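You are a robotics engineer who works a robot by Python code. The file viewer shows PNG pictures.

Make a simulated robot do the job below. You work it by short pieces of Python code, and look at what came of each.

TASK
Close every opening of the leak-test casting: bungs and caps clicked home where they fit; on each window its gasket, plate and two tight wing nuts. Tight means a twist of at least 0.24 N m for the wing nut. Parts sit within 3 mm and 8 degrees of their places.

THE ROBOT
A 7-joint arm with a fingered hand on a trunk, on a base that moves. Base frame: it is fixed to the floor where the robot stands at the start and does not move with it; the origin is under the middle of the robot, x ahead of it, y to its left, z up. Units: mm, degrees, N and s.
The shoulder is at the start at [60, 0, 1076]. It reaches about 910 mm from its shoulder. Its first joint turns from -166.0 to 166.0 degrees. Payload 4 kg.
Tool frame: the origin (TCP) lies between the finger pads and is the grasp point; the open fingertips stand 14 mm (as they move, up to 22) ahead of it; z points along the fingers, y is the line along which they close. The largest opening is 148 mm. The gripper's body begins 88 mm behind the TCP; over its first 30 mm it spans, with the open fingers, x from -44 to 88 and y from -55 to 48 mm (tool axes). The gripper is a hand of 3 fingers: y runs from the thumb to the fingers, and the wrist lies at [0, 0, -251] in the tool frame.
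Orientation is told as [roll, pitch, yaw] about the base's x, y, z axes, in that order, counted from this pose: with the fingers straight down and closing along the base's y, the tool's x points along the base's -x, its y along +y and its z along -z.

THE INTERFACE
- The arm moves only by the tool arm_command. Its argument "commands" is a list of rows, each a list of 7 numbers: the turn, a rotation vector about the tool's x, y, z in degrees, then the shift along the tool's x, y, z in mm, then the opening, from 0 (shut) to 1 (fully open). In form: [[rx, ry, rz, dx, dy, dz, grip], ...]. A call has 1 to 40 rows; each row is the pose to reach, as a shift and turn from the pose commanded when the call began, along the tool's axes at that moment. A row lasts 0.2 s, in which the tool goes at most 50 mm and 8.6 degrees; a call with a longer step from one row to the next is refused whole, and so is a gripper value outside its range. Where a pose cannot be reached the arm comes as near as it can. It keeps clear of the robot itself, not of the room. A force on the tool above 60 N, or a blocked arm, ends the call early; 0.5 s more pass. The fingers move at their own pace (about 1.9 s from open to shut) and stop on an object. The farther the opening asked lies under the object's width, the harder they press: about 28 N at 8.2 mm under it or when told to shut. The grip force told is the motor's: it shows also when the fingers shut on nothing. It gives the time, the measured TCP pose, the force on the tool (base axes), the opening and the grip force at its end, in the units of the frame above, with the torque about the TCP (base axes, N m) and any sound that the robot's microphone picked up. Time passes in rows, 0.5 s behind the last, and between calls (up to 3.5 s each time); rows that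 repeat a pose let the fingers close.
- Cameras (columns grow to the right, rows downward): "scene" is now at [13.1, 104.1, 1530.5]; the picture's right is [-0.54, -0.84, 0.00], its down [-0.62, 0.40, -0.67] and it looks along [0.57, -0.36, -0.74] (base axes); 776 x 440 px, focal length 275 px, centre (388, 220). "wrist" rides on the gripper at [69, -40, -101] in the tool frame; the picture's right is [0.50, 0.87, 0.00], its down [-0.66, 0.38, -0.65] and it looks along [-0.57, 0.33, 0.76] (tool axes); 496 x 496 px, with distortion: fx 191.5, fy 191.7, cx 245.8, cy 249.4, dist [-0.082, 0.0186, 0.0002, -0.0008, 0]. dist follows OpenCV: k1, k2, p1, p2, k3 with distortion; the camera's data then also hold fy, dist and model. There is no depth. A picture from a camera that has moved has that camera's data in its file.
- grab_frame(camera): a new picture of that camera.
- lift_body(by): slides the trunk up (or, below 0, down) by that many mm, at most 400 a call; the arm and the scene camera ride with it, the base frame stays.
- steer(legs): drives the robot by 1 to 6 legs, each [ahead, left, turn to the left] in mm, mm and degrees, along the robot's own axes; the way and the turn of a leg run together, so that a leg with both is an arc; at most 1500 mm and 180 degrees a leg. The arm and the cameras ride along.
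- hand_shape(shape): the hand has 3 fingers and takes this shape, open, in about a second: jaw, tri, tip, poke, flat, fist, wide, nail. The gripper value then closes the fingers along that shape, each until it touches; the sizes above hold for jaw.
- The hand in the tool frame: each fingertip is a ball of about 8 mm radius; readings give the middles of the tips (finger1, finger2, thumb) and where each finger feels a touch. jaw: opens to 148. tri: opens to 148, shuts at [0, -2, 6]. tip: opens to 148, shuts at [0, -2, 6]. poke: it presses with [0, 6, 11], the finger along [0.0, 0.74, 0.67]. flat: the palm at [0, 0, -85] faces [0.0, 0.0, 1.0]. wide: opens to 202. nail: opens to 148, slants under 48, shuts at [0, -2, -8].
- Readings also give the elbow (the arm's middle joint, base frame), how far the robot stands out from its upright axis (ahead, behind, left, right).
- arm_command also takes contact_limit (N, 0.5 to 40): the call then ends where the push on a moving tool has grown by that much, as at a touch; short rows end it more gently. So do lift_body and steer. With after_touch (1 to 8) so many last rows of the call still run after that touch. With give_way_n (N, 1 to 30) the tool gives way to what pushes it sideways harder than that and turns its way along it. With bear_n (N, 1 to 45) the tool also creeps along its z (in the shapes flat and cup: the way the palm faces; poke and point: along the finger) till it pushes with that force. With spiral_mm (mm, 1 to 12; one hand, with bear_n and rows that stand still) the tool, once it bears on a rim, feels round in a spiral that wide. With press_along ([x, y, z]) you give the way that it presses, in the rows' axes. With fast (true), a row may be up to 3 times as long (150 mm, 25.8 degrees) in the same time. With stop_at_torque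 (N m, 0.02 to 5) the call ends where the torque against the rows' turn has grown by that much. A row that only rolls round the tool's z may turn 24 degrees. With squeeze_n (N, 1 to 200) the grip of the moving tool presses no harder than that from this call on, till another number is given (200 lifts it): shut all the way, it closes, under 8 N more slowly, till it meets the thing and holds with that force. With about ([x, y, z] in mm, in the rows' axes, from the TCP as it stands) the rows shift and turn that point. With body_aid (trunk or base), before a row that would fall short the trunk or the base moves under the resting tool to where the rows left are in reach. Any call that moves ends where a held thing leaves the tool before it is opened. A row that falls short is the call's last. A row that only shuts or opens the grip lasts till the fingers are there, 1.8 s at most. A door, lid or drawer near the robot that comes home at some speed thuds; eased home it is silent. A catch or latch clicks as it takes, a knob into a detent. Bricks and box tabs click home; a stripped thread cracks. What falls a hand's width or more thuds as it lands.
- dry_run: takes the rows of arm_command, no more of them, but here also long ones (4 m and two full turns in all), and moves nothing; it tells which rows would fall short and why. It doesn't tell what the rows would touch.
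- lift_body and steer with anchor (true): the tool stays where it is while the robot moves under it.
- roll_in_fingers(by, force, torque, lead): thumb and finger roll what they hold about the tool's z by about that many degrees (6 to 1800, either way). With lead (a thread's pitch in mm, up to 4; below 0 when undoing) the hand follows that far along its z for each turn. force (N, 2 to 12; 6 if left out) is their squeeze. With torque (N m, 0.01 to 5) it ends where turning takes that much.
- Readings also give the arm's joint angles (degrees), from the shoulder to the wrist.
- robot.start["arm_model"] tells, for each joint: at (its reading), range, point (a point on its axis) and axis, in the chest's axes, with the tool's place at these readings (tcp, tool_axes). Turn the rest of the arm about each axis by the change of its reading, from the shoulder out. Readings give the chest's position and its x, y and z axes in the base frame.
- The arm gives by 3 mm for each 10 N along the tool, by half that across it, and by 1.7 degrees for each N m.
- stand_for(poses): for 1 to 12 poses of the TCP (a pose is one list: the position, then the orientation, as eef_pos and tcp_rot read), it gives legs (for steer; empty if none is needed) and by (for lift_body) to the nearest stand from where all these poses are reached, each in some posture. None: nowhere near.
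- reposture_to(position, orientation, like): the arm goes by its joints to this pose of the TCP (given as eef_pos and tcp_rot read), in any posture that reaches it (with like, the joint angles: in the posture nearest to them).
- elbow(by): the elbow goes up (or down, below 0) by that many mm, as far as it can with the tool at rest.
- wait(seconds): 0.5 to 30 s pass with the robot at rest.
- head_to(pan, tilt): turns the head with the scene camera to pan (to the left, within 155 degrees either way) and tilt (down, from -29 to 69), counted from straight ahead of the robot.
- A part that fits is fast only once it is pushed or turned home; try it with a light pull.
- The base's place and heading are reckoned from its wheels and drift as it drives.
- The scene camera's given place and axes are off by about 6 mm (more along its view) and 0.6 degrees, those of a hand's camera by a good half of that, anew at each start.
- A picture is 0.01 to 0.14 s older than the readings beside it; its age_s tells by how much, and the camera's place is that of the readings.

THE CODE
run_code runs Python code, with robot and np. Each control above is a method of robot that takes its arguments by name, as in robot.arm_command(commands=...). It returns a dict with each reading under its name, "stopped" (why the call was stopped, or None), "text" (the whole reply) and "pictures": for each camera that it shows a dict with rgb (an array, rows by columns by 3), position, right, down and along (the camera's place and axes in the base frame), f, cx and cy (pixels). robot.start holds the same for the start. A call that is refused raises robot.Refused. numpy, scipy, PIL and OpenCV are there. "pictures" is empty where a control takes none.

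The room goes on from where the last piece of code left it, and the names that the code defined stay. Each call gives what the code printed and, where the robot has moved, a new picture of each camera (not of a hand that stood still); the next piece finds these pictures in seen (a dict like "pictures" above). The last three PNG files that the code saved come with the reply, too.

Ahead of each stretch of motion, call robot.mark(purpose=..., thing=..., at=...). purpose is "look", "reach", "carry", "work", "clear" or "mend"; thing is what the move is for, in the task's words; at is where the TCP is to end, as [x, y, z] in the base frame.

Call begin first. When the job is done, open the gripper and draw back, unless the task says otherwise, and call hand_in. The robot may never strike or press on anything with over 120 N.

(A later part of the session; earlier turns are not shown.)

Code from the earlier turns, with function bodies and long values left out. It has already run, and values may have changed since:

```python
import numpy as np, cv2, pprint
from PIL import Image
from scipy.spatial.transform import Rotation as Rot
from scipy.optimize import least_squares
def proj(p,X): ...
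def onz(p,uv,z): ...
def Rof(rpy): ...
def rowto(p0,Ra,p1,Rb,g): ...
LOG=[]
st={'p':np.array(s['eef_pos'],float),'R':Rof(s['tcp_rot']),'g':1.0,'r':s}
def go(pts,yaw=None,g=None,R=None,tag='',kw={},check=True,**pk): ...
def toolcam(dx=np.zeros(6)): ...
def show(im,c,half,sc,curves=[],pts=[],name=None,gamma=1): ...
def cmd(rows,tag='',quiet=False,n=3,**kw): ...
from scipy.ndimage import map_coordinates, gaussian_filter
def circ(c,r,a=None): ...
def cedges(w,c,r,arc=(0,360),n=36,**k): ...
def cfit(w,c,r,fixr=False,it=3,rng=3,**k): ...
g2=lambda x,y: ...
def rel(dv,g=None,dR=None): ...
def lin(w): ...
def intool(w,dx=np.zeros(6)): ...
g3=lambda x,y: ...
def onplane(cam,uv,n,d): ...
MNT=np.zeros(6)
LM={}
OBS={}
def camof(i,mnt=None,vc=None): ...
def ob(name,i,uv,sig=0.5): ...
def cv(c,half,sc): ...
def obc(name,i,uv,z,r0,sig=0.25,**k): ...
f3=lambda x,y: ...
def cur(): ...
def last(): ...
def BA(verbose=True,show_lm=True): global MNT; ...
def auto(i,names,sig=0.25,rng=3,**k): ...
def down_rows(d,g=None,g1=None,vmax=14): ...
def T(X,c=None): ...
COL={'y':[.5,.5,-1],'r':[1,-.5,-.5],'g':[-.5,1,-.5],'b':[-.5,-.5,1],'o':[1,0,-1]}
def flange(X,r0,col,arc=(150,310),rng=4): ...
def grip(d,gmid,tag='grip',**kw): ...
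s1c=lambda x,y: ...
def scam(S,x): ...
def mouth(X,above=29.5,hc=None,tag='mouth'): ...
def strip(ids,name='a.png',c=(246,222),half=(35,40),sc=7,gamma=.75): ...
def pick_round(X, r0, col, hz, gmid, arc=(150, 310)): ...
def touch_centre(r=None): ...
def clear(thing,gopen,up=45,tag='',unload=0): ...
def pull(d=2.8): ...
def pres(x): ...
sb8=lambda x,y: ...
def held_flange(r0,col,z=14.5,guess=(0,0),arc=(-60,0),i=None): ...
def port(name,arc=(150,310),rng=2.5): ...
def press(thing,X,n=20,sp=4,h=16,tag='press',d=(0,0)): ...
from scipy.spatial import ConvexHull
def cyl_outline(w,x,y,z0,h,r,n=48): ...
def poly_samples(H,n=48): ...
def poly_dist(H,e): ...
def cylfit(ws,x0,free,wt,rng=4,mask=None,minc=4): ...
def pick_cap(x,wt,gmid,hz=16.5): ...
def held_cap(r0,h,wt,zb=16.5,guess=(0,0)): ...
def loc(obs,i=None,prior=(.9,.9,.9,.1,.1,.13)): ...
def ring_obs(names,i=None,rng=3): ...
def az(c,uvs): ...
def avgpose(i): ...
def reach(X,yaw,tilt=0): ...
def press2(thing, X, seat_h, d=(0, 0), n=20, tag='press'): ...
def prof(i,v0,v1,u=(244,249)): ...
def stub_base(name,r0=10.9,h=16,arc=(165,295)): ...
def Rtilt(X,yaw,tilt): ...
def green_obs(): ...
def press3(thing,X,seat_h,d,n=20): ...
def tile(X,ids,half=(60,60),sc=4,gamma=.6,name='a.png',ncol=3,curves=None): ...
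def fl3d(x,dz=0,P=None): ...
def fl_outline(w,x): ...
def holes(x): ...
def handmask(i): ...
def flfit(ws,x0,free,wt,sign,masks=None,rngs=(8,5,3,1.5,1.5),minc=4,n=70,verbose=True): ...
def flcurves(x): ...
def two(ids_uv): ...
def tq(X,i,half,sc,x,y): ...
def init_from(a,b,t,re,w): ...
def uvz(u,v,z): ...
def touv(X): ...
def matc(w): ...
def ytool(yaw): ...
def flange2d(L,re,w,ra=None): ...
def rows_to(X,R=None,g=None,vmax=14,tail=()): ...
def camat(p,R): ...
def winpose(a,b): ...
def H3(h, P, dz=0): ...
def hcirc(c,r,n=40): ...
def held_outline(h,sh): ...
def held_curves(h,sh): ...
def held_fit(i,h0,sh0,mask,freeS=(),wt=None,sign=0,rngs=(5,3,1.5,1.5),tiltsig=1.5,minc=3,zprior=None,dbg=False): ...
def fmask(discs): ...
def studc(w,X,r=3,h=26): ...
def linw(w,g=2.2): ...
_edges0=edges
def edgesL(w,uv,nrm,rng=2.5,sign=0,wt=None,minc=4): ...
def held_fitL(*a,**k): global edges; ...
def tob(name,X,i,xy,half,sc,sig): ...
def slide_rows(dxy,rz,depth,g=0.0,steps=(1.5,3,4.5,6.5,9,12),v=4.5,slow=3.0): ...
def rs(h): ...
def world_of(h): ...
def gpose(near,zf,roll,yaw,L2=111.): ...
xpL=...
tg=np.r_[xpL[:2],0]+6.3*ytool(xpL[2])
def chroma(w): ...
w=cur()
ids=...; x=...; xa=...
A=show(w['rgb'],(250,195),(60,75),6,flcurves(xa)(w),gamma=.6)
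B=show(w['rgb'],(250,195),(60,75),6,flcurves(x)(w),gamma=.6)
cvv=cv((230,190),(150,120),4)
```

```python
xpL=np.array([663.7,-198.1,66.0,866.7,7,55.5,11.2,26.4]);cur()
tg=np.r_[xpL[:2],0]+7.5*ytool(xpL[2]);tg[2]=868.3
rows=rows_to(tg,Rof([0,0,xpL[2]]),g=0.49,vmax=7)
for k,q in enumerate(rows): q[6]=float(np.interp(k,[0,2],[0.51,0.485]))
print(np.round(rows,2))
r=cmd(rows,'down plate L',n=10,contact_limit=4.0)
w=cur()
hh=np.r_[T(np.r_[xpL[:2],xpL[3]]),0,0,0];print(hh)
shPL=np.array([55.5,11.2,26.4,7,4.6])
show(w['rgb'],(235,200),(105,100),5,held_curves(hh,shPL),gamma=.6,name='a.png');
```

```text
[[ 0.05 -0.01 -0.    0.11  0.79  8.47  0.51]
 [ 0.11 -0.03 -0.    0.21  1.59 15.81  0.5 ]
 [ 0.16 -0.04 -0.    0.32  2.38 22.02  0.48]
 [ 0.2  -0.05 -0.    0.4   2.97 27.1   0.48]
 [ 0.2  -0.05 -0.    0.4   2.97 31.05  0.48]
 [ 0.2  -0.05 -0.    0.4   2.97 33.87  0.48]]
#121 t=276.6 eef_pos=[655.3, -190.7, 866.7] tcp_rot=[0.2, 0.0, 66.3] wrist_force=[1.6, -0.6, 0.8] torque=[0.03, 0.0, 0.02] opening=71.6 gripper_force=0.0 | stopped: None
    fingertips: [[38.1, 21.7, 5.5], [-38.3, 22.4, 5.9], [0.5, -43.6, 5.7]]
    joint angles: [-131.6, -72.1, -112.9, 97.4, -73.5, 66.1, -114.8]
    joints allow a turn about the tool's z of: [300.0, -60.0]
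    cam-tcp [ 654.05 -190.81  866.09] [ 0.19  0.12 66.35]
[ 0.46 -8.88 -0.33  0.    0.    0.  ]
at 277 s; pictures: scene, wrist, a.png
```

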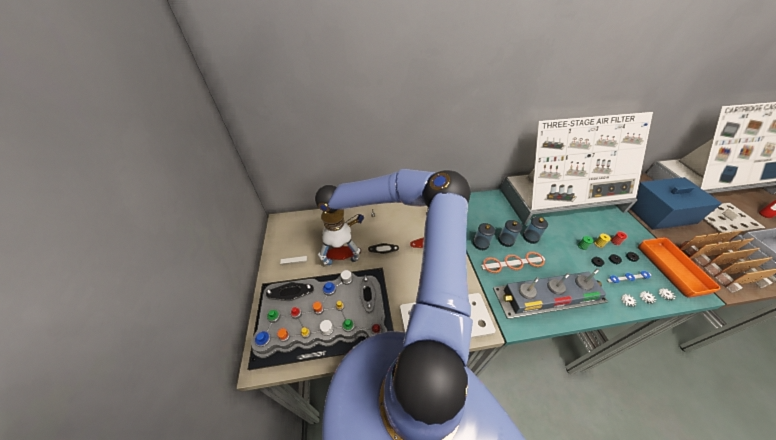

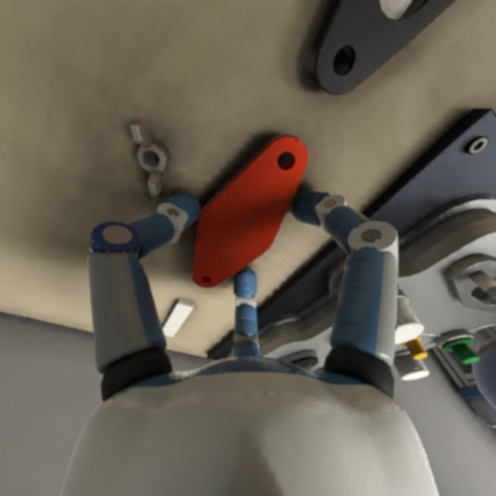

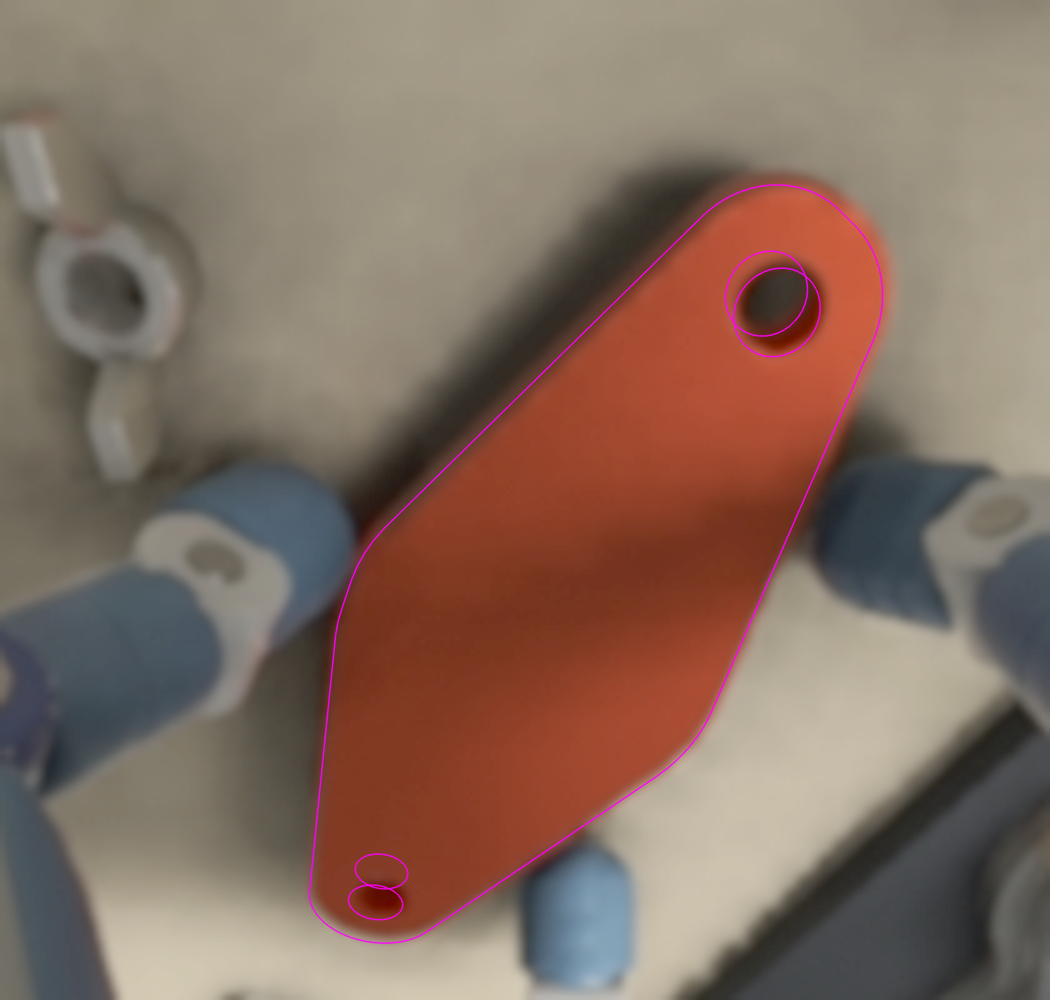

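```python
r=cmd([[0,0,0,0.4,-0.7,-1.2,0.45],[0,0,0,0.4,-0.7,-1.2,0.0]],'grip plate L',n=10,squeeze_n=15)
w=cur()
show(w['rgb'],(250,205),(90,95),5,held_curves(np.r_[0.3,-7.7,1,0,0,0],shPL),gamma=.6,name='a.png');
```

```text
#122 t=278.0 eef_pos=[655.2, -192.7, 867.9] tcp_rot=[0.2, 0.1, 66.4] wrist_force=[-0.4, 0.8, -0.4] torque=[0.0, 0.03, 0.01] opening=56.6 gripper_force=15.5 | stopped: None
    fingertips: [[26.0, 19.0, 5.1], [-25.3, 17.6, 4.8], [-0.6, -38.7, 5.5]]
    touch: [[25.0, 14.0, 5.3], [-24.1, 12.9, 4.1], [1.2, -33.8, 6.6]]
    joint angles: [-131.5, -72.1, -112.9, 97.2, -73.4, 66.2, -115.0]
    joints allow a turn about the tool's z of: [300.0, -60.0]
    cam-tcp [ 655.29 -191.98  867.12] [ 0.26  0.13 66.3 ]
at 278 s; pictures: scene, wrist, a.png
```

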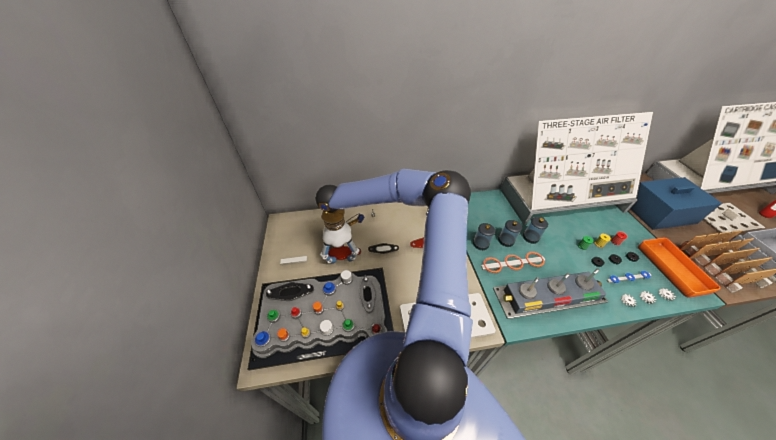

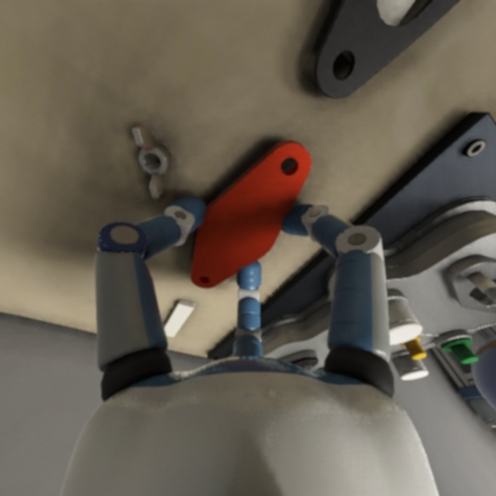

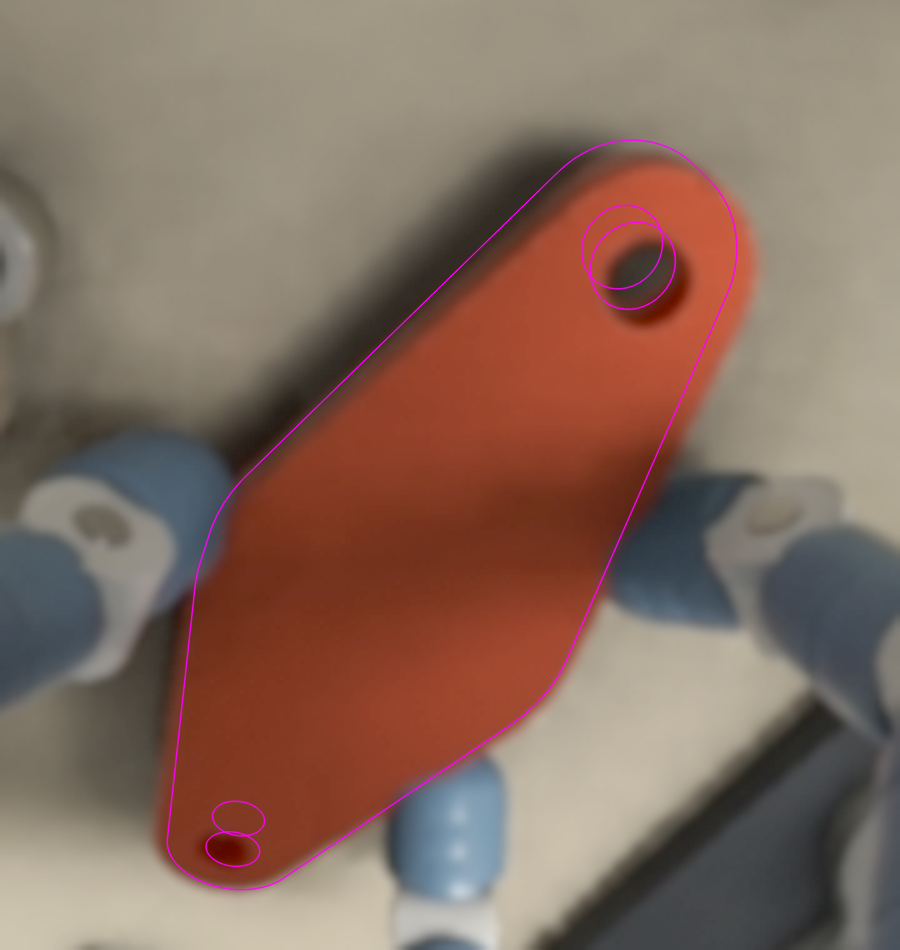

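```python
cur()
mL,yL=winpose('s1','s2');yL=66.0
Rt=Rof([0,0,yL+1.0]);p=mL-Rt@np.array([0.,-7.3,0]);p[2]=940
robot.mark(purpose='carry',thing='large plate',at=[float(p[0]),float(p[1]),909.])
r=go([st['p']+[0,0,92],p+[8,-10,25],p],R=Rt,tag='carry plate L',kw=dict(n=16),vmax=24,blend=45)
w=cur()
show(w['rgb'],(300,180),(190,150),4,[proj(w,circ(LM[n],2.8)) for n in('s1','s2')]+[proj(w,circ(LM[n],r_)) for n,r_ in(('Ht',8),('ct',10.5),('Bt',5))],gamma=.6,name='a.png');
```

```text
#123 t=281.5 eef_pos=[586.4, 1.9, 941.0] tcp_rot=[-0.1, 0.2, 67.5] wrist_force=[-0.3, 0.8, -0.8] torque=[-0.01, 0.02, 0.0] opening=59.3 gripper_force=14.6 | stopped: None
    fingertips: [[27.1, 15.8, 4.6], [-26.0, 13.7, 4.7], [-0.1, -42.2, 6.0]]
    touch: [[25.9, 10.0, 4.5], [-25.2, 9.0, 4.1], [1.3, -37.6, 5.9]]
    joint angles: [-149.0, -61.6, -105.9, 108.8, -66.4, 67.8, -88.6]
    joints allow a turn about the tool's z of: [270.0, -90.0]
    cam-tcp [586.69   2.29 939.92] [-0.19  0.29 67.34]
at 281 s; pictures: scene, wrist, a.png
```

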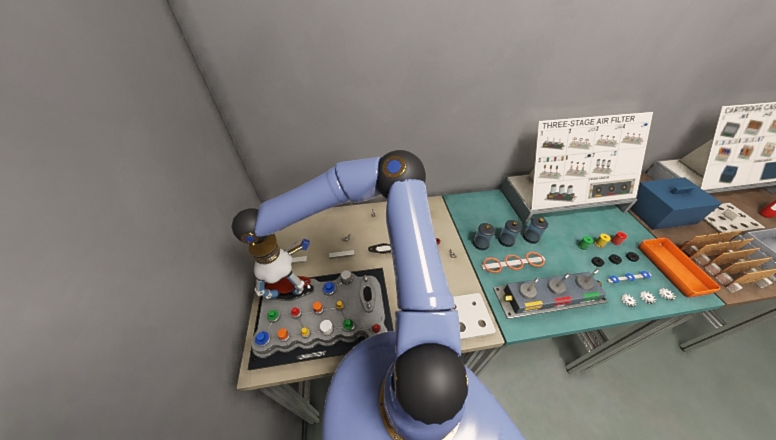

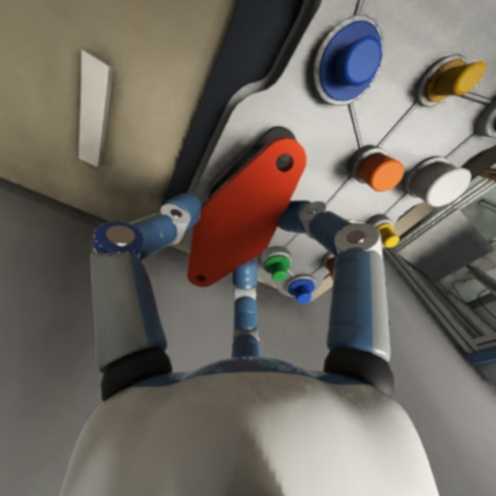

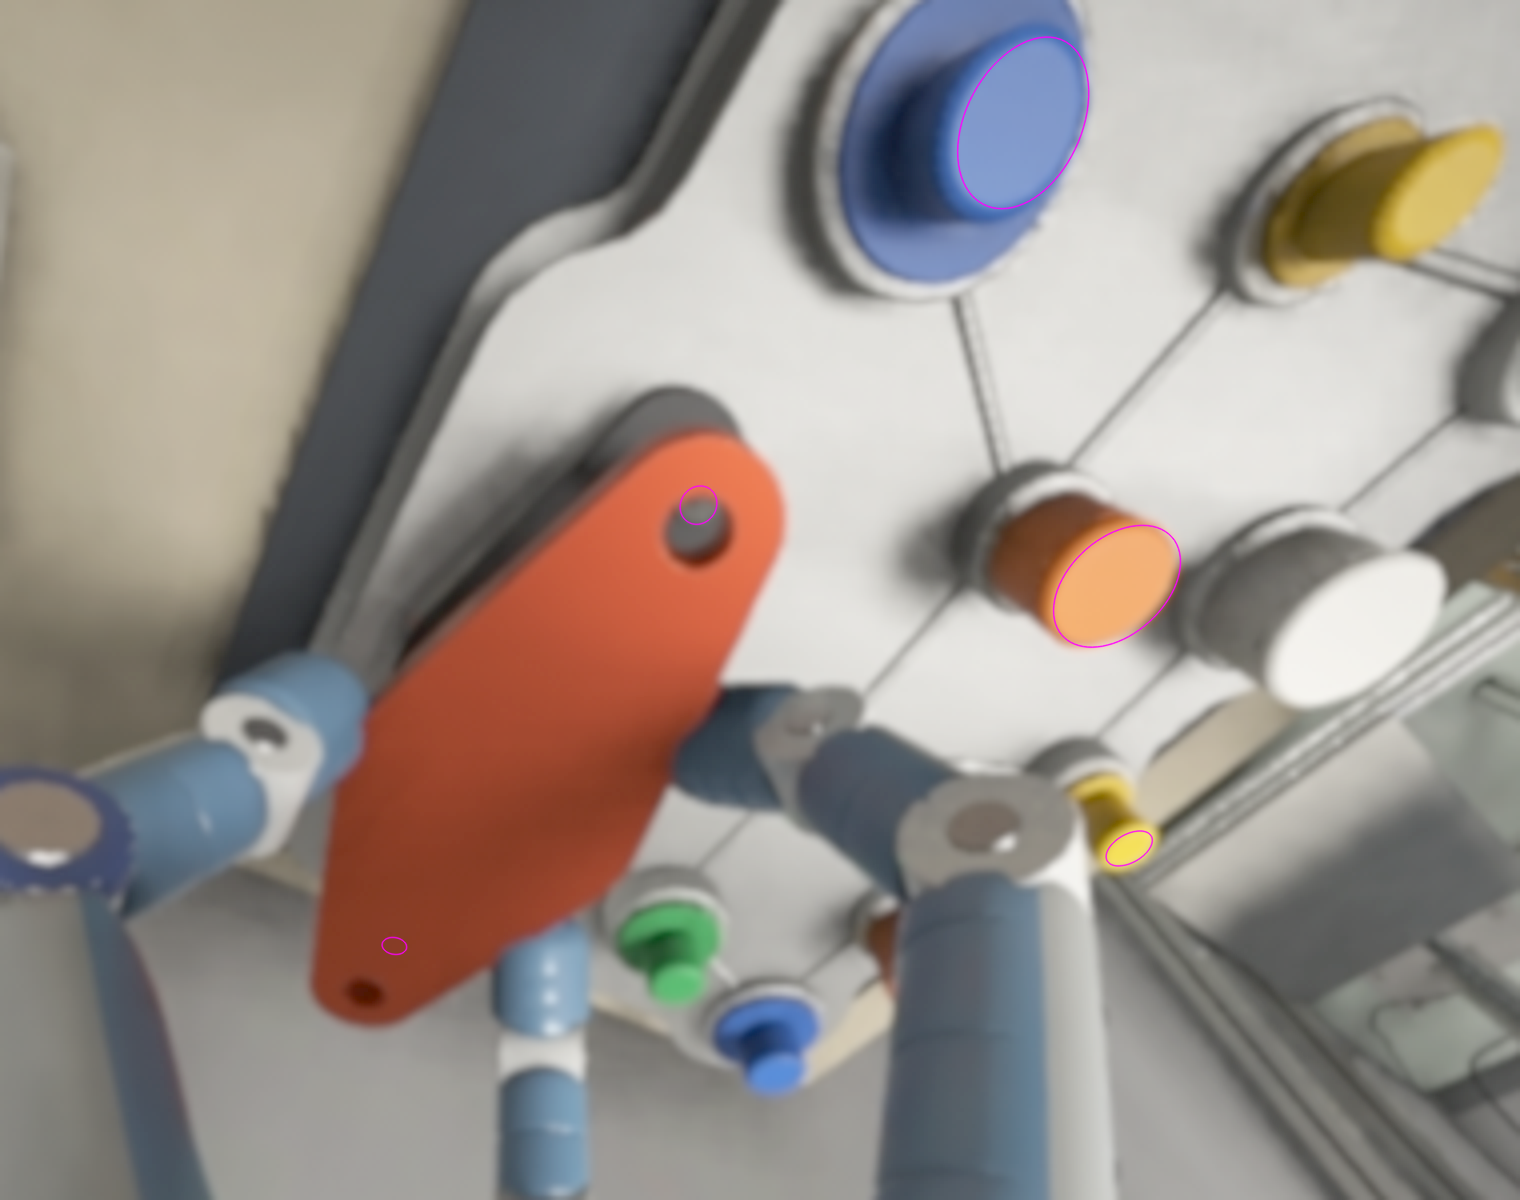

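```python
def top_curves(h,sh):
    tc=toolcam(MNT);return [proj(tc,H3(h,flange2d(*sh[:3])))]+[proj(tc,H3(h,hcirc([s*sh[0],0],sh[4]))) for s in(1,-1)]
def top_fit(i,h0,sh0,mask,freeS=(),wt=(1,-.5,-.5),rngs=(4,2,1.5,1.5),tiltsig=1.0,minc=3,hole_w=1.5):
    w=linw(LOG[i]['w']);h=np.array(h0,float);sh=np.array(sh0,float);freeS=list(freeS)
    for rng in rngs:
        E=[]
        for k,C in enumerate(top_curves(h,sh)):
            C=C[ConvexHull(C).vertices];P,N=poly_samples(C,200 if k==0 else 28);ok=~mask[np.round(P[:,1]).astype(int),np.round(P[:,0]).astype(int)];P,N=P[ok],N[ok]
            E.append(_edges0(w,P,N,rng=min(rng,2.5) if k else rng,sign=-1 if k==0 else 1,wt=wt,minc=minc*.25)[0] if len(P) else np.zeros((0,2)))
        def rs(y):
            s=sh.copy();s[freeS]=y[6:]
            return np.concatenate([poly_dist(C,e)*(hole_w if k else 1) for k,(C,e) in enumerate(zip(top_curves(y[:6],s),E)) if len(e)]+[y[3:5]/tiltsig*.3])
        q=least_squares(rs,np.r_[h,sh[freeS]],loss='soft_l1',f_scale=.25,max_nfev=20);h=q.x[:6];sh[freeS]=q.x[6:]
    print('top',h,sh,[len(e) for e in E],np.median(np.abs(q.fun)).round(2),'holes',H3(h,np.array([[sh[0],0],[-sh[0],0]])).round(2).tolist())
    return h,sh,np.vstack(E)
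mk6=fmask([(188,212,19),(290,215,17),(247,268,15)])
hP,shP,E=top_fit(123,[0,-10.5,1.5,0,0,1.8],shPL,mk6,freeS=(1,2,4))
show(w['rgb'],(247,212),(68,85),6,[np.vstack([c,c[:1]]) for c in top_curves(hP,shP)],pts=[E],gamma=.6,name='a.png');
def track(i0,i1,X,rad,ch=None,srch=4):
    a,b=camof(i0),camof(i1);g=np.linspace(-rad,rad,31);G=np.array([(x,y,0) for x in g for y in g if x*x+y*y<=rad*rad])+X
    ua,ub=proj(a,G),proj(b,G);A,B=linw(a,1.5)['rgb'],linw(b,1.5)['rgb']
    def smp(I,u): 
        v=np.stack([map_coordinates(I[...,k],[u[:,1],u[:,0]],order=1,mode='nearest') for k in range(3)],-1);v=v-v.mean(0);return v/np.linalg.norm(v)
    ta=smp(A,ua);best=min(((np.linalg.norm(smp(B,ub+[dx,dy])-ta),dx,dy) for dx in np.arange(-srch,srch+.1,1) for dy in np.arange(-srch,srch+.1,1)))
    q=least_squares(lambda d:(smp(B,ub+d)-ta).ravel(),best[1:],diff_step=None,x_scale=1,method='lm')
    return proj(b,X)[0]+q.x,q.x,np.sqrt(2*q.cost)
w119=camof(119)
TP={}
for n,uv,z,rad in[('Ht',None,916.3,11),('ct',None,922.3,12.5),('Et',(276.3,266.3),918,9.5),('At',(301,290),914.5,11),('bt',(437,181),921,17),('Gt',(452,72),914,8)]:
    TP[n]=(LM[n].copy() if uv is None else onz(w119,np.array(uv,float),z),rad)
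for n,(X,rad) in TP.items(): print(n,X,track(119,123,X,rad))
show(w119['rgb'],(360,170),(136,140),4,[proj(w119,circ(X,rad)) for X,rad in TP.values()],name='b.png');
```

```text
top [ -0.34 -10.24   1.36   0.03  -0.71   2.27] [55.5  12.21 27.64  7.    4.94] [156, 28, 28] 0.24 holes [[55.11, -8.04, 2.05], [-55.79, -12.44, 0.67]]
Ht [ 540.56 -104.84  916.29] (array([362.88,  63.02]), array([-2.07,  1.38]), np.float64(0.2675436547930914))
ct [497.69 -52.75 922.03] (array([387.3 , 177.29]), array([-1.25,  0.5 ]), np.float64(0.28202686030517093))
Et [547.    57.59 918.  ] (array([279.1 , 275.41]), array([-0.17,  0.03]), np.float64(0.21440014003255672))
At [505.58  99.32 914.5 ] (array([303.63, 298.71]), array([-0.19, -0.02]), np.float64(0.1861606065995911))
bt [444.55 -51.54 921.  ] (array([447.1 , 189.61]), array([-1.85,  0.23]), np.float64(0.22585987457726117))
Gt [ 478.82 -108.49  914.  ] (array([469.79,  76.6 ]), array([-2.37,  1.93]), np.float64(0.19868393414006807))
at 281 s; pictures: a.png, b.png
```

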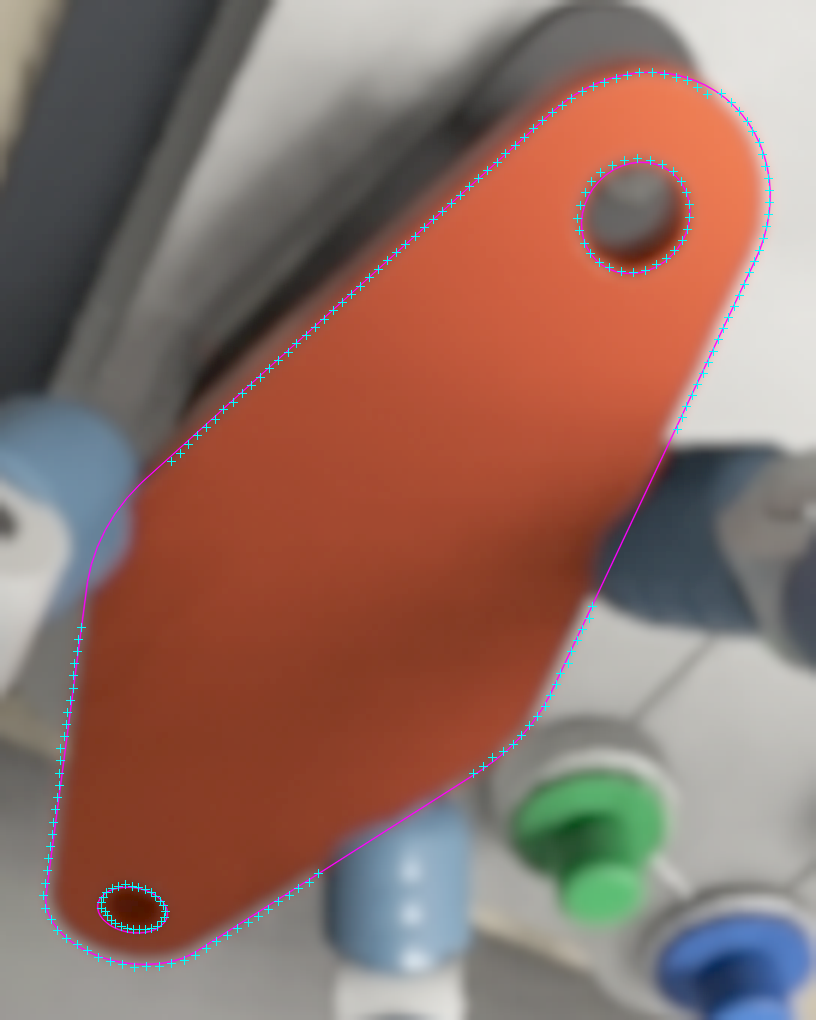

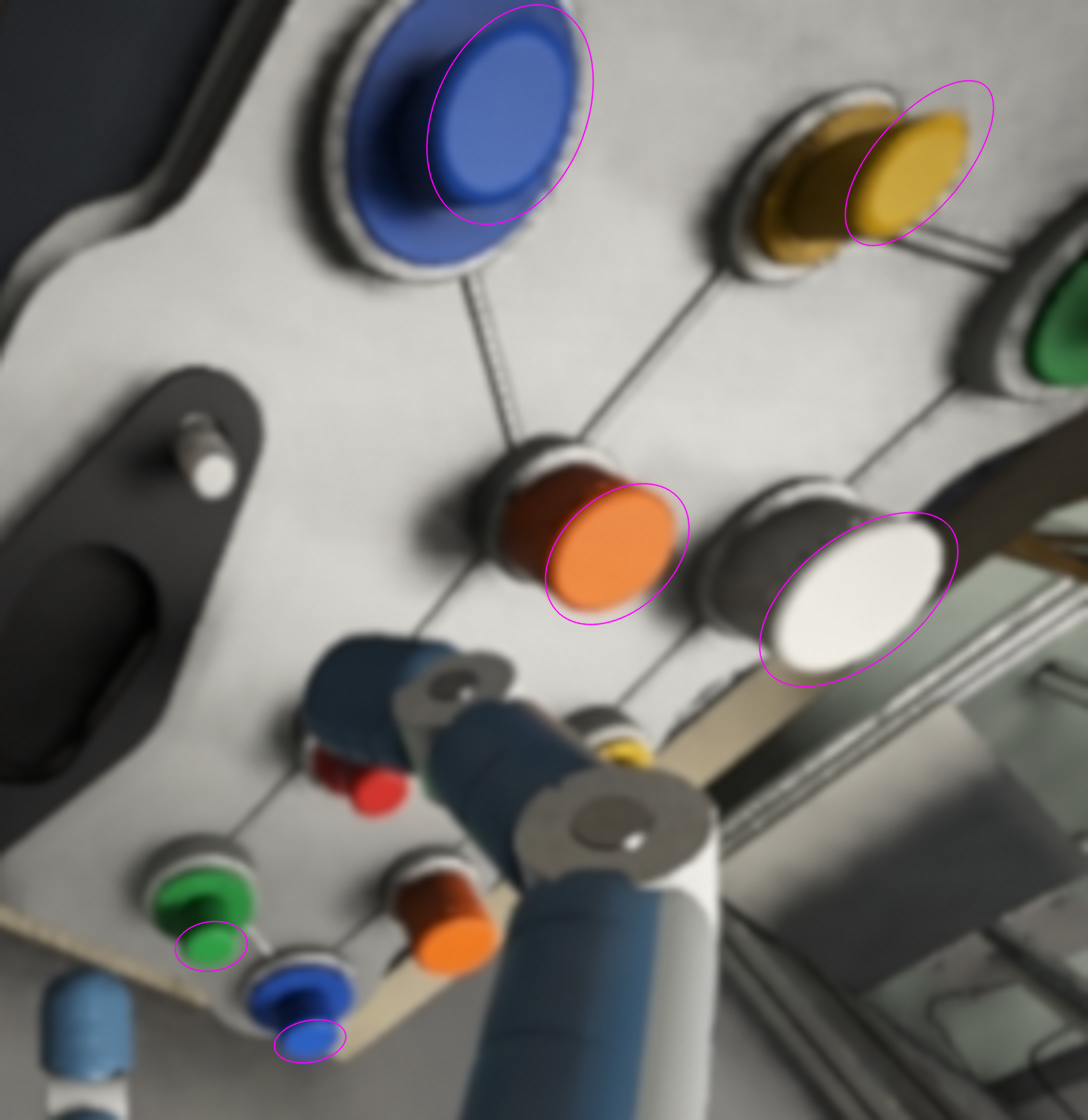

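```python
REF={'i':119,'TP':TP,'near':onz(w119,OBS[('s2',119)][0],923.6),'far':onz(w119,OBS[('s1',119)][0],923.6)}
d=REF['far']-REF['near'];print(REF['near'],REF['far'],np.linalg.norm(d),np.degrees(np.arctan2(d[1],d[0])))
def relocate(ref,names=None,extra=()):
    i=last();obs=[]
    for it in range(2):
        obs=[]
        for n,(X,rad) in ref['TP'].items():
            if names and n not in names: continue
            uv=proj(camof(i),X)[0]
            if not(np.all(np.isfinite(uv)) and 12<uv[0]<484 and 12<uv[1]<484): continue
            u,dd,c=track(ref['i'],i,X,rad)
            if c<.5: obs.append((X,u,.2+c*.5))
            else: print('skip',n,round(c,2))
        if it==0:
            import io,contextlib
            with contextlib.redirect_stdout(io.StringIO()): loc(obs+list(extra))
        else: loc(obs+list(extra))
relocate(REF)
def report(h,sh,ref):
    cur();Hh=H3(h,np.array([[sh[0],0],[-sh[0],0]]),sh[3]);S=np.array([T(ref['near']),T(ref['far'])])
    print('hole undersides',Hh.round(2).tolist(),'\nstuds',S.round(2).tolist(),'\nstud-hole',(S-Hh).round(2).tolist());return S-Hh
shP[3]=6.5
report(hP,shP,REF);
```

```text
[572.34 -55.22 923.6 ] [617.59  46.53 923.6 ] 111.34918496123979 66.02319157919112
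loc [-0.2  -0.68  0.52 -0.02  0.01 -0.04] res [ 1.1  0.8 -0.  -0.  -0.7 -0.  -0.6 -0.1  0.9  0.5 -0.9 -1.2]
hole undersides [[55.03, -8.04, 8.55], [-55.87, -12.44, 7.17]] 
studs [[55.62, -6.03, 17.66], [-55.71, -8.08, 17.15]] 
stud-hole [[0.59, 2.01, 9.11], [0.16, 4.36, 9.98]]
at 281 s; pictures: none, as the robot has not moved
```

```python
def pose_for(h,sh,ref,gn,gf,dn=(0,0),df=0.):
    # tool pose that puts the undersides of the two holes gn / gf above the stud tips
    hR=Rot.from_rotvec(h[3:6],degrees=True).as_matrix();hp=H3(h,np.array([[0.,0]]),sh[3])[0]
    n=ref['near']+[dn[0],dn[1],gn];f=ref['far']+[0,0,gf];ex=(n-f)/np.linalg.norm(n-f)
    ey=np.cross([0,0,-1.],ex);ey/=np.linalg.norm(ey);f=f+ey*df;ex=(n-f)/np.linalg.norm(n-f);ey=np.cross([0,0,-1.],ex);ey/=np.linalg.norm(ey)
    G=np.c_[ex,ey,np.cross(ex,ey)];Rt=G@hR.T;return (n+f)/2-Rt@hp,Rt
def rows_poses(poses,g=0.0): return [[float(x) for x in rowto(st['p'],st['R'],p,R,g)] for p,R in poses]
cur()
rows=rows_poses([pose_for(hP,shP,REF,gn,gf) for gn,gf in[(6,8.5),(3,6.7),(1.3,5.5)]]);print(np.round(rows,2))
r=cmd(rows,'plate L near studs',n=16)
relocate(REF)
hP,_,E=top_fit(last(),hP,shP,mk6,rngs=(2,1.5,1.5))
dd=report(hP,shP,REF);w=cur()
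show(w['rgb'],(284,160),16,20,[proj(w,circ(REF['near'],2.9)),proj(w,circ(REF['near']-[0,0,1],4))]+held_curves(hP,shP),gamma=.7,name='a.png');
```

```text
[[-0.14 -0.84 -1.22  0.74  3.14  2.28  0.  ]
 [-0.12 -1.46 -1.22  0.81  3.15  4.69  0.  ]
 [-0.11 -1.72 -1.22  0.84  3.15  6.14  0.  ]]
#124 t=282.3 eef_pos=[582.5, 3.0, 935.1] tcp_rot=[0.1, -1.6, 68.6] wrist_force=[0.6, 0.8, -1.7] torque=[0.02, 0.02, -0.03] opening=58.6 gripper_force=14.6 | stopped: None
    fingertips: [[26.6, 15.6, 4.7], [-26.9, 14.2, 5.4], [-0.1, -42.2, 6.0]]
    touch: [[25.6, 11.9, 5.1], [-25.6, 8.7, 5.3], [1.6, -37.3, 5.9]]
    joint angles: [-147.4, -62.2, -105.6, 110.7, -67.6, 65.6, -89.2]
    joints allow a turn about the tool's z of: [280.0, -80.0]
    cam-tcp [581.62   3.28 934.13] [-0.02 -1.58 68.63]
loc [ 0.32 -1.88  0.74  0.    0.03 -0.  ] res [ 0.4  0.  -0.2 -0.3 -0.3 -0.1 -0.5  0.1  0.9  0.7 -0.7 -0.5]
top [ -0.63 -10.09   1.78   0.06  -0.18   2.65] [55.5  12.21 27.64  6.5   4.94] [155, 28, 28] 0.25 holes [[54.81, -7.52, 1.96], [-56.07, -12.66, 1.6]]
hole undersides [[54.79, -7.53, 8.46], [-56.09, -12.66, 8.1]] 
studs [[54.54, -8.52, 10.24], [-56.68, -12.97, 13.3]] 
stud-hole [[-0.25, -0.99, 1.78], [-0.59, -0.31, 5.2]]
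at 282 s; pictures: scene, wrist, a.png
```

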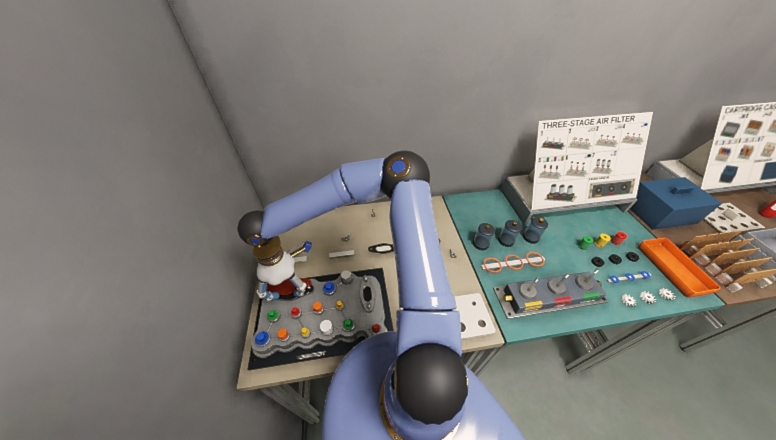

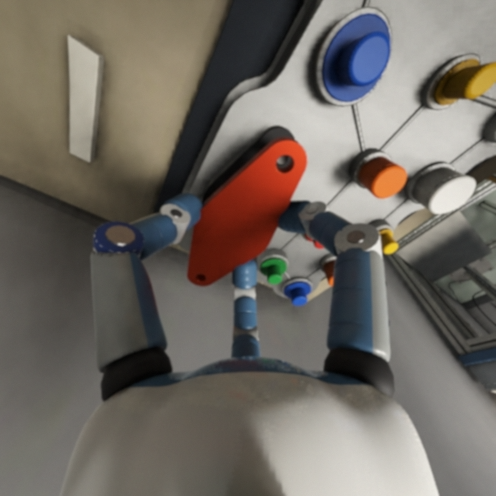

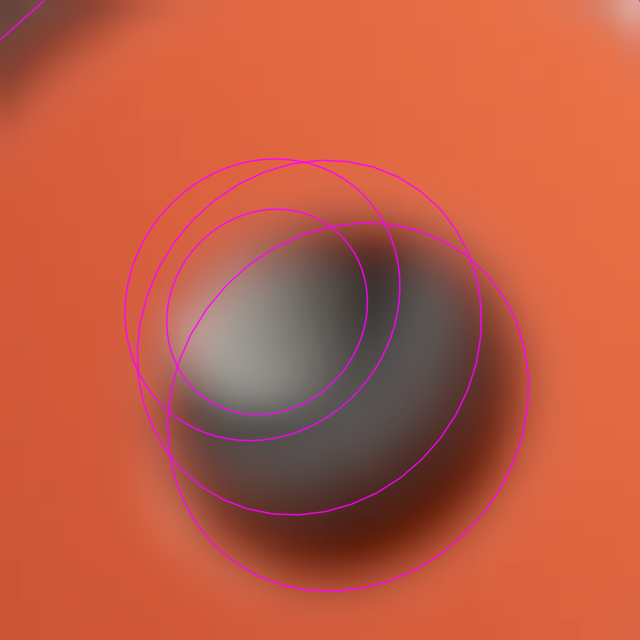

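```python
hP=np.array([-0.5,-10.15,1.55,0.05,-0.45,2.45])
rows=rows_poses([pose_for(hP,shP,REF,gn,gf) for gn,gf in[(0.8,4.8),(-0.4,3.8),(-1.8,2.6),(-3.5,1.2)]]);print(np.round(rows,2))
r=cmd(rows,'plate L near hole on',n=16,contact_limit=2.5)
relocate(REF)
h_,_,E=top_fit(last(),hP,shP,mk6,rngs=(2,1.5,1.5))
dd=report(h_,shP,REF);w=cur()
show(w['rgb'],(284,160),16,20,[proj(w,circ(REF['near'],2.9)),proj(w,circ(REF['near']-[0,0,1],4))]+held_curves(h_,shP),gamma=.7,name='a.png');
```

```text
[[ 0.1  -0.03 -0.16 -0.57 -0.57  0.94  0.  ]
 [ 0.1  -0.13 -0.16 -0.52 -0.57  2.04  0.  ]
 [ 0.11 -0.23 -0.16 -0.47 -0.57  3.34  0.  ]
 [ 0.11 -0.39 -0.16 -0.41 -0.57  4.89  0.  ]]
#125 t=283.5 eef_pos=[582.8, 2.5, 930.2] tcp_rot=[-0.2, -2.0, 68.7] wrist_force=[-1.2, -1.0, -0.8] torque=[-0.06, 0.05, -0.04] opening=58.2 gripper_force=15.3 | stopped: None
    fingertips: [[26.6, 15.6, 4.7], [-26.9, 14.2, 5.4], [-0.1, -42.2, 6.0]]
    touch: [[25.3, 11.5, 4.4], [-25.7, 9.3, 4.8], [1.5, -36.8, 6.0]]
    joint angles: [-147.5, -62.5, -106.1, 111.2, -68.6, 64.7, -88.6]
    joints allow a turn about the tool's z of: [280.0, -80.0]
    cam-tcp [582.39   3.48 929.99] [-0.39 -1.91 68.67]
loc [ 0.18 -0.83  0.25 -0.03  0.03 -0.06] res [ 0.3  0.2 -0.7 -0.7 -0.4 -0.1 -0.5 -0.1  0.7  0.3]
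top [ -0.54 -10.09   1.9   -0.22   0.06   2.79] [55.5  12.21 27.64  6.5   4.94] [155, 28, 28] 0.25 holes [[54.9, -7.4, 1.84], [-55.97, -12.79, 1.97]]
hole undersides [[54.9, -7.37, 8.34], [-55.97, -12.77, 8.47]] 
studs [[55.41, -8.42, 4.93], [-55.79, -12.89, 8.68]] 
stud-hole [[0.5, -1.05, -3.41], [0.18, -0.12, 0.22]]
at 284 s; pictures: scene, wrist, a.png
```

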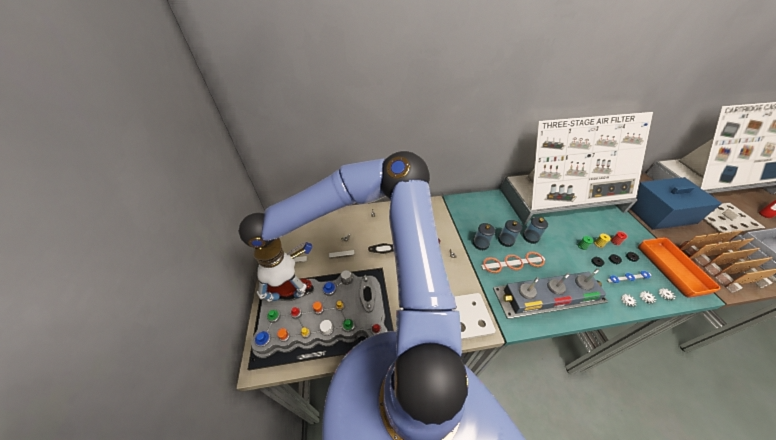

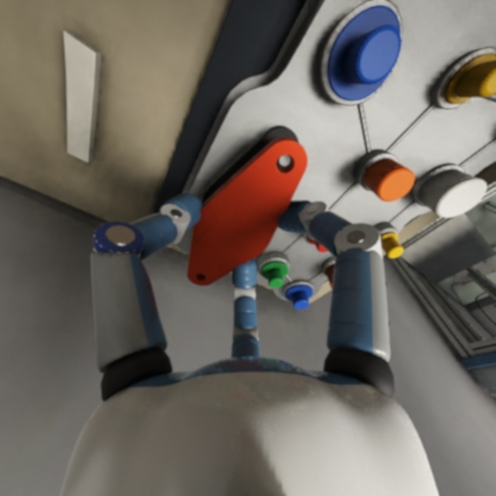

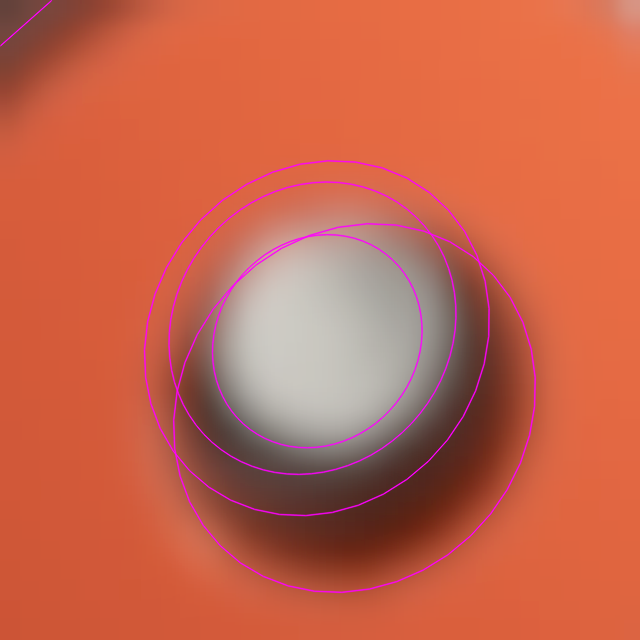

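```python
hP=np.array([-0.5,-10.1,1.75,0.0,-0.15,2.65])
seq=[(-3.8,-0.8),(-4.2,-1.8),(-4.6,-3),(-5.5,-5),(-8,-8),(-12,-12),(-15.5,-15.5),(-17.5,-17.5),(-18.5,-18.5),(-19.5,-19.5),(-20.5,-20.5),(-21.5,-21.5)]
rows=np.array(rows_poses([pose_for(hP,shP,REF,gn,gf) for gn,gf in seq]));print(np.round(rows,2))
r=cmd(rows.tolist(),'slide plate L',n=10,contact_limit=3.0)
relocate(REF)
h_,_,E=top_fit(last(),hP,shP,mk6|fmask([(207,283,9)]),rngs=(3,2,1.5,1.5),tiltsig=3)
dd=report(h_,shP,REF);w=cur()
show(w['rgb'],(250,210),(90,100),5,held_curves(h_,shP),gamma=.6,name='a.png');
```

```text
[[-0.22  0.53 -0.34  0.39 -0.58  0.81  0.  ]
 [-0.24  0.84 -0.34  0.37 -0.58  1.51  0.  ]
 [-0.26  1.25 -0.34  0.33 -0.58  2.3   0.  ]
 [-0.28  1.81 -0.35  0.3  -0.57  3.74  0.  ]
 [-0.29  2.07 -0.35  0.36 -0.56  6.49  0.  ]
 [-0.29  2.07 -0.35  0.49 -0.54 10.49  0.  ]
 [-0.29  2.07 -0.35  0.61 -0.52 13.98  0.  ]
 [-0.29  2.07 -0.35  0.67 -0.51 15.98  0.  ]
 [-0.29  2.07 -0.35  0.71 -0.51 16.98  0.  ]
 [-0.29  2.07 -0.35  0.74 -0.5  17.98  0.  ]
 [-0.29  2.07 -0.35  0.78 -0.5  18.98  0.  ]
 [-0.29  2.07 -0.35  0.81 -0.49 19.98  0.  ]]
#126 t=285.2 eef_pos=[582.9, 3.1, 926.0] tcp_rot=[0.2, -0.3, 69.0] wrist_force=[-0.8, -1.6, -2.1] torque=[-0.02, 0.01, -0.03] opening=58.3 gripper_force=15.3 | stopped: stopped in row 6: the force on the tool changed by as much as was asked; the commanded pose now lies on the row's line, as far along as the tool got
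    fingertips: [[26.6, 15.6, 4.7], [-26.9, 14.2, 5.4], [-0.1, -42.2, 6.0]]
    touch: [[25.8, 11.1, 4.9], [-25.3, 9.3, 4.6], [0.6, -36.9, 5.9]]
    joint angles: [-149.0, -63.0, -107.1, 109.8, -68.2, 66.1, -89.2]
    joints allow a turn about the tool's z of: [270.0, -80.0]
    stopped in row 6: the force on the tool changed by as much as was asked; the commanded pose now lies on the row's line, as far along as the tool got
    cam-tcp [583.28   3.35 925.14] [ 0.01 -0.44 69.11]
skip At 0.51
skip At 0.51
loc [ 0.09 -0.96  0.45 -0.01  0.04  0.02] res [ 0.3  0.4 -1.1 -1.2 -0.8  0.1  1.2  0.3]
top [ -0.26 -10.07   1.5    0.48  -0.26   2.76] [55.5  12.21 27.64  6.5   4.94] [147, 28, 15] 0.18 holes [[55.17, -7.4, 1.76], [-55.7, -12.75, 1.24]]
hole undersides [[55.15, -7.45, 8.26], [-55.72, -12.8, 7.74]] 
studs [[55.54, -7.68, 2.06], [-55.68, -13.03, 2.72]] 
stud-hole [[0.39, -0.23, -6.2], [0.04, -0.23, -5.02]]
at 285 s; pictures: scene, wrist, a.png
```

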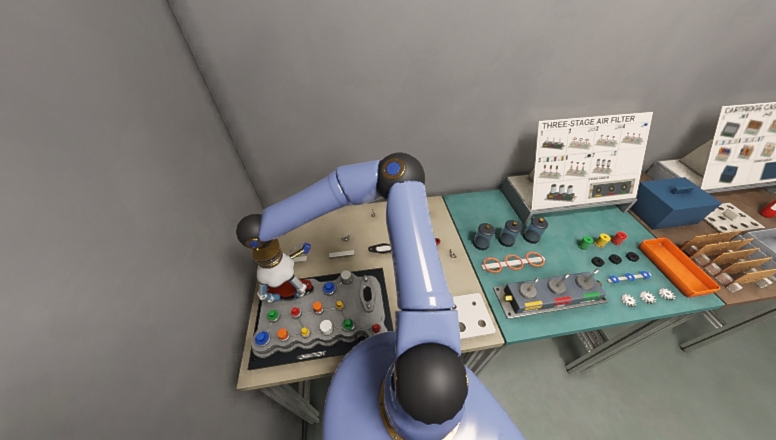

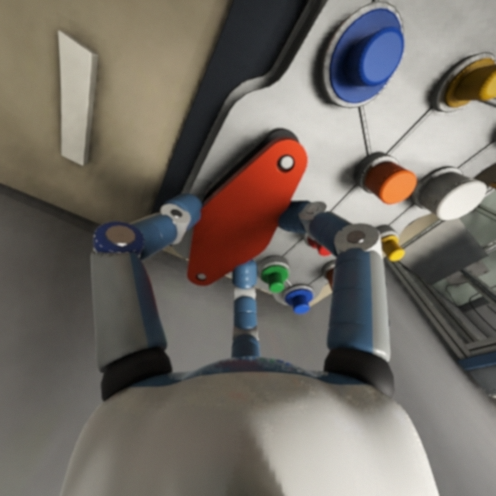

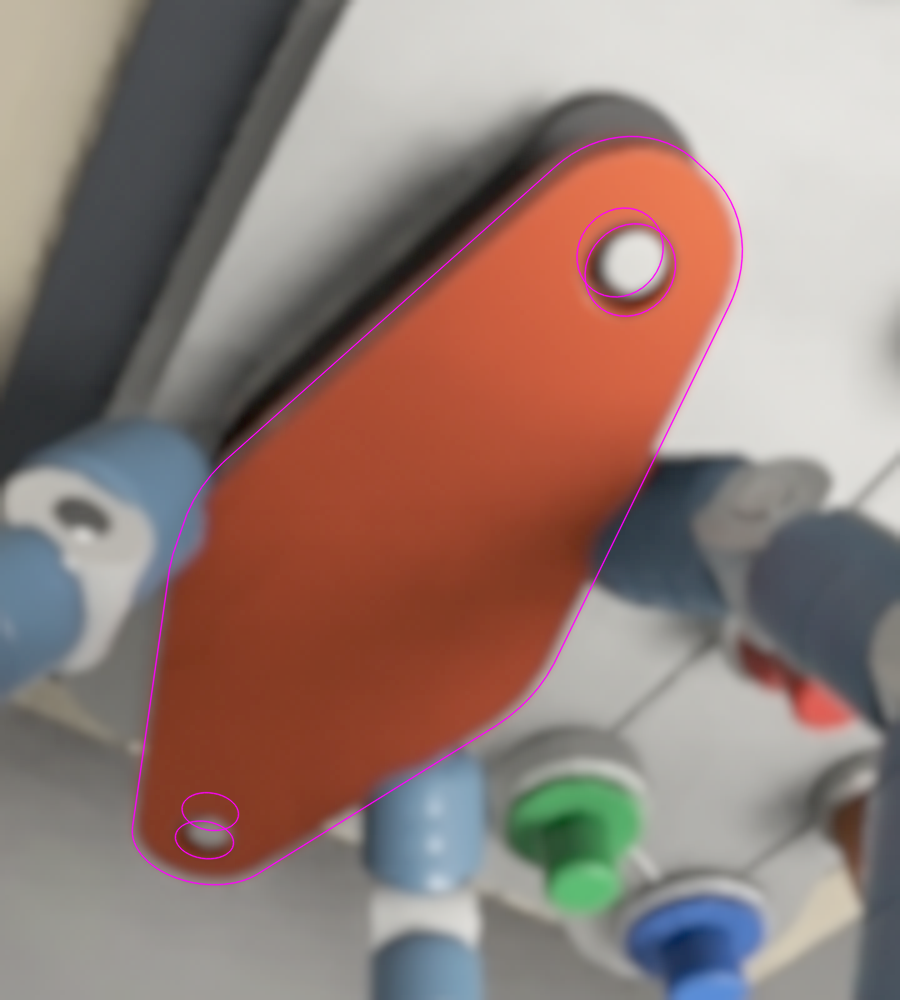

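```python
rows=[[0,0.2,0,0.6,-0.1,z,0.0] for z in(2.5,6,9.5,11.5,12.5,13.5,14.5,15.5)]
r=cmd(rows,'slide plate L 2',n=10,contact_limit=5.0)
w=cur();print(st['p'])
show(w['rgb'],(250,210),(90,100),5,held_curves(h_,shP),gamma=.6,name='a.png');
```

```text
#127 t=287.1 eef_pos=[583.3, 1.6, 912.3] tcp_rot=[-0.4, 0.1, 69.1] wrist_force=[-0.5, 0.3, 2.5] torque=[0.01, -0.13, -0.01] opening=58.3 gripper_force=15.3 | stopped: None
    fingertips: [[26.6, 15.6, 4.7], [-26.9, 14.2, 5.4], [-0.1, -42.2, 6.0]]
    touch: [[26.1, 11.0, 4.5], [-25.2, 9.1, 5.1], [1.5, -37.0, 6.1]]
    joint angles: [-149.9, -63.9, -108.9, 110.1, -70.2, 65.0, -88.0]
    joints allow a turn about the tool's z of: [270.0, -80.0]
    cam-tcp [582.3    2.99 910.79] [-0.38  0.12 69.09]
[584.9   -0.65 911.54]
at 287 s; pictures: scene, wrist, a.png
```

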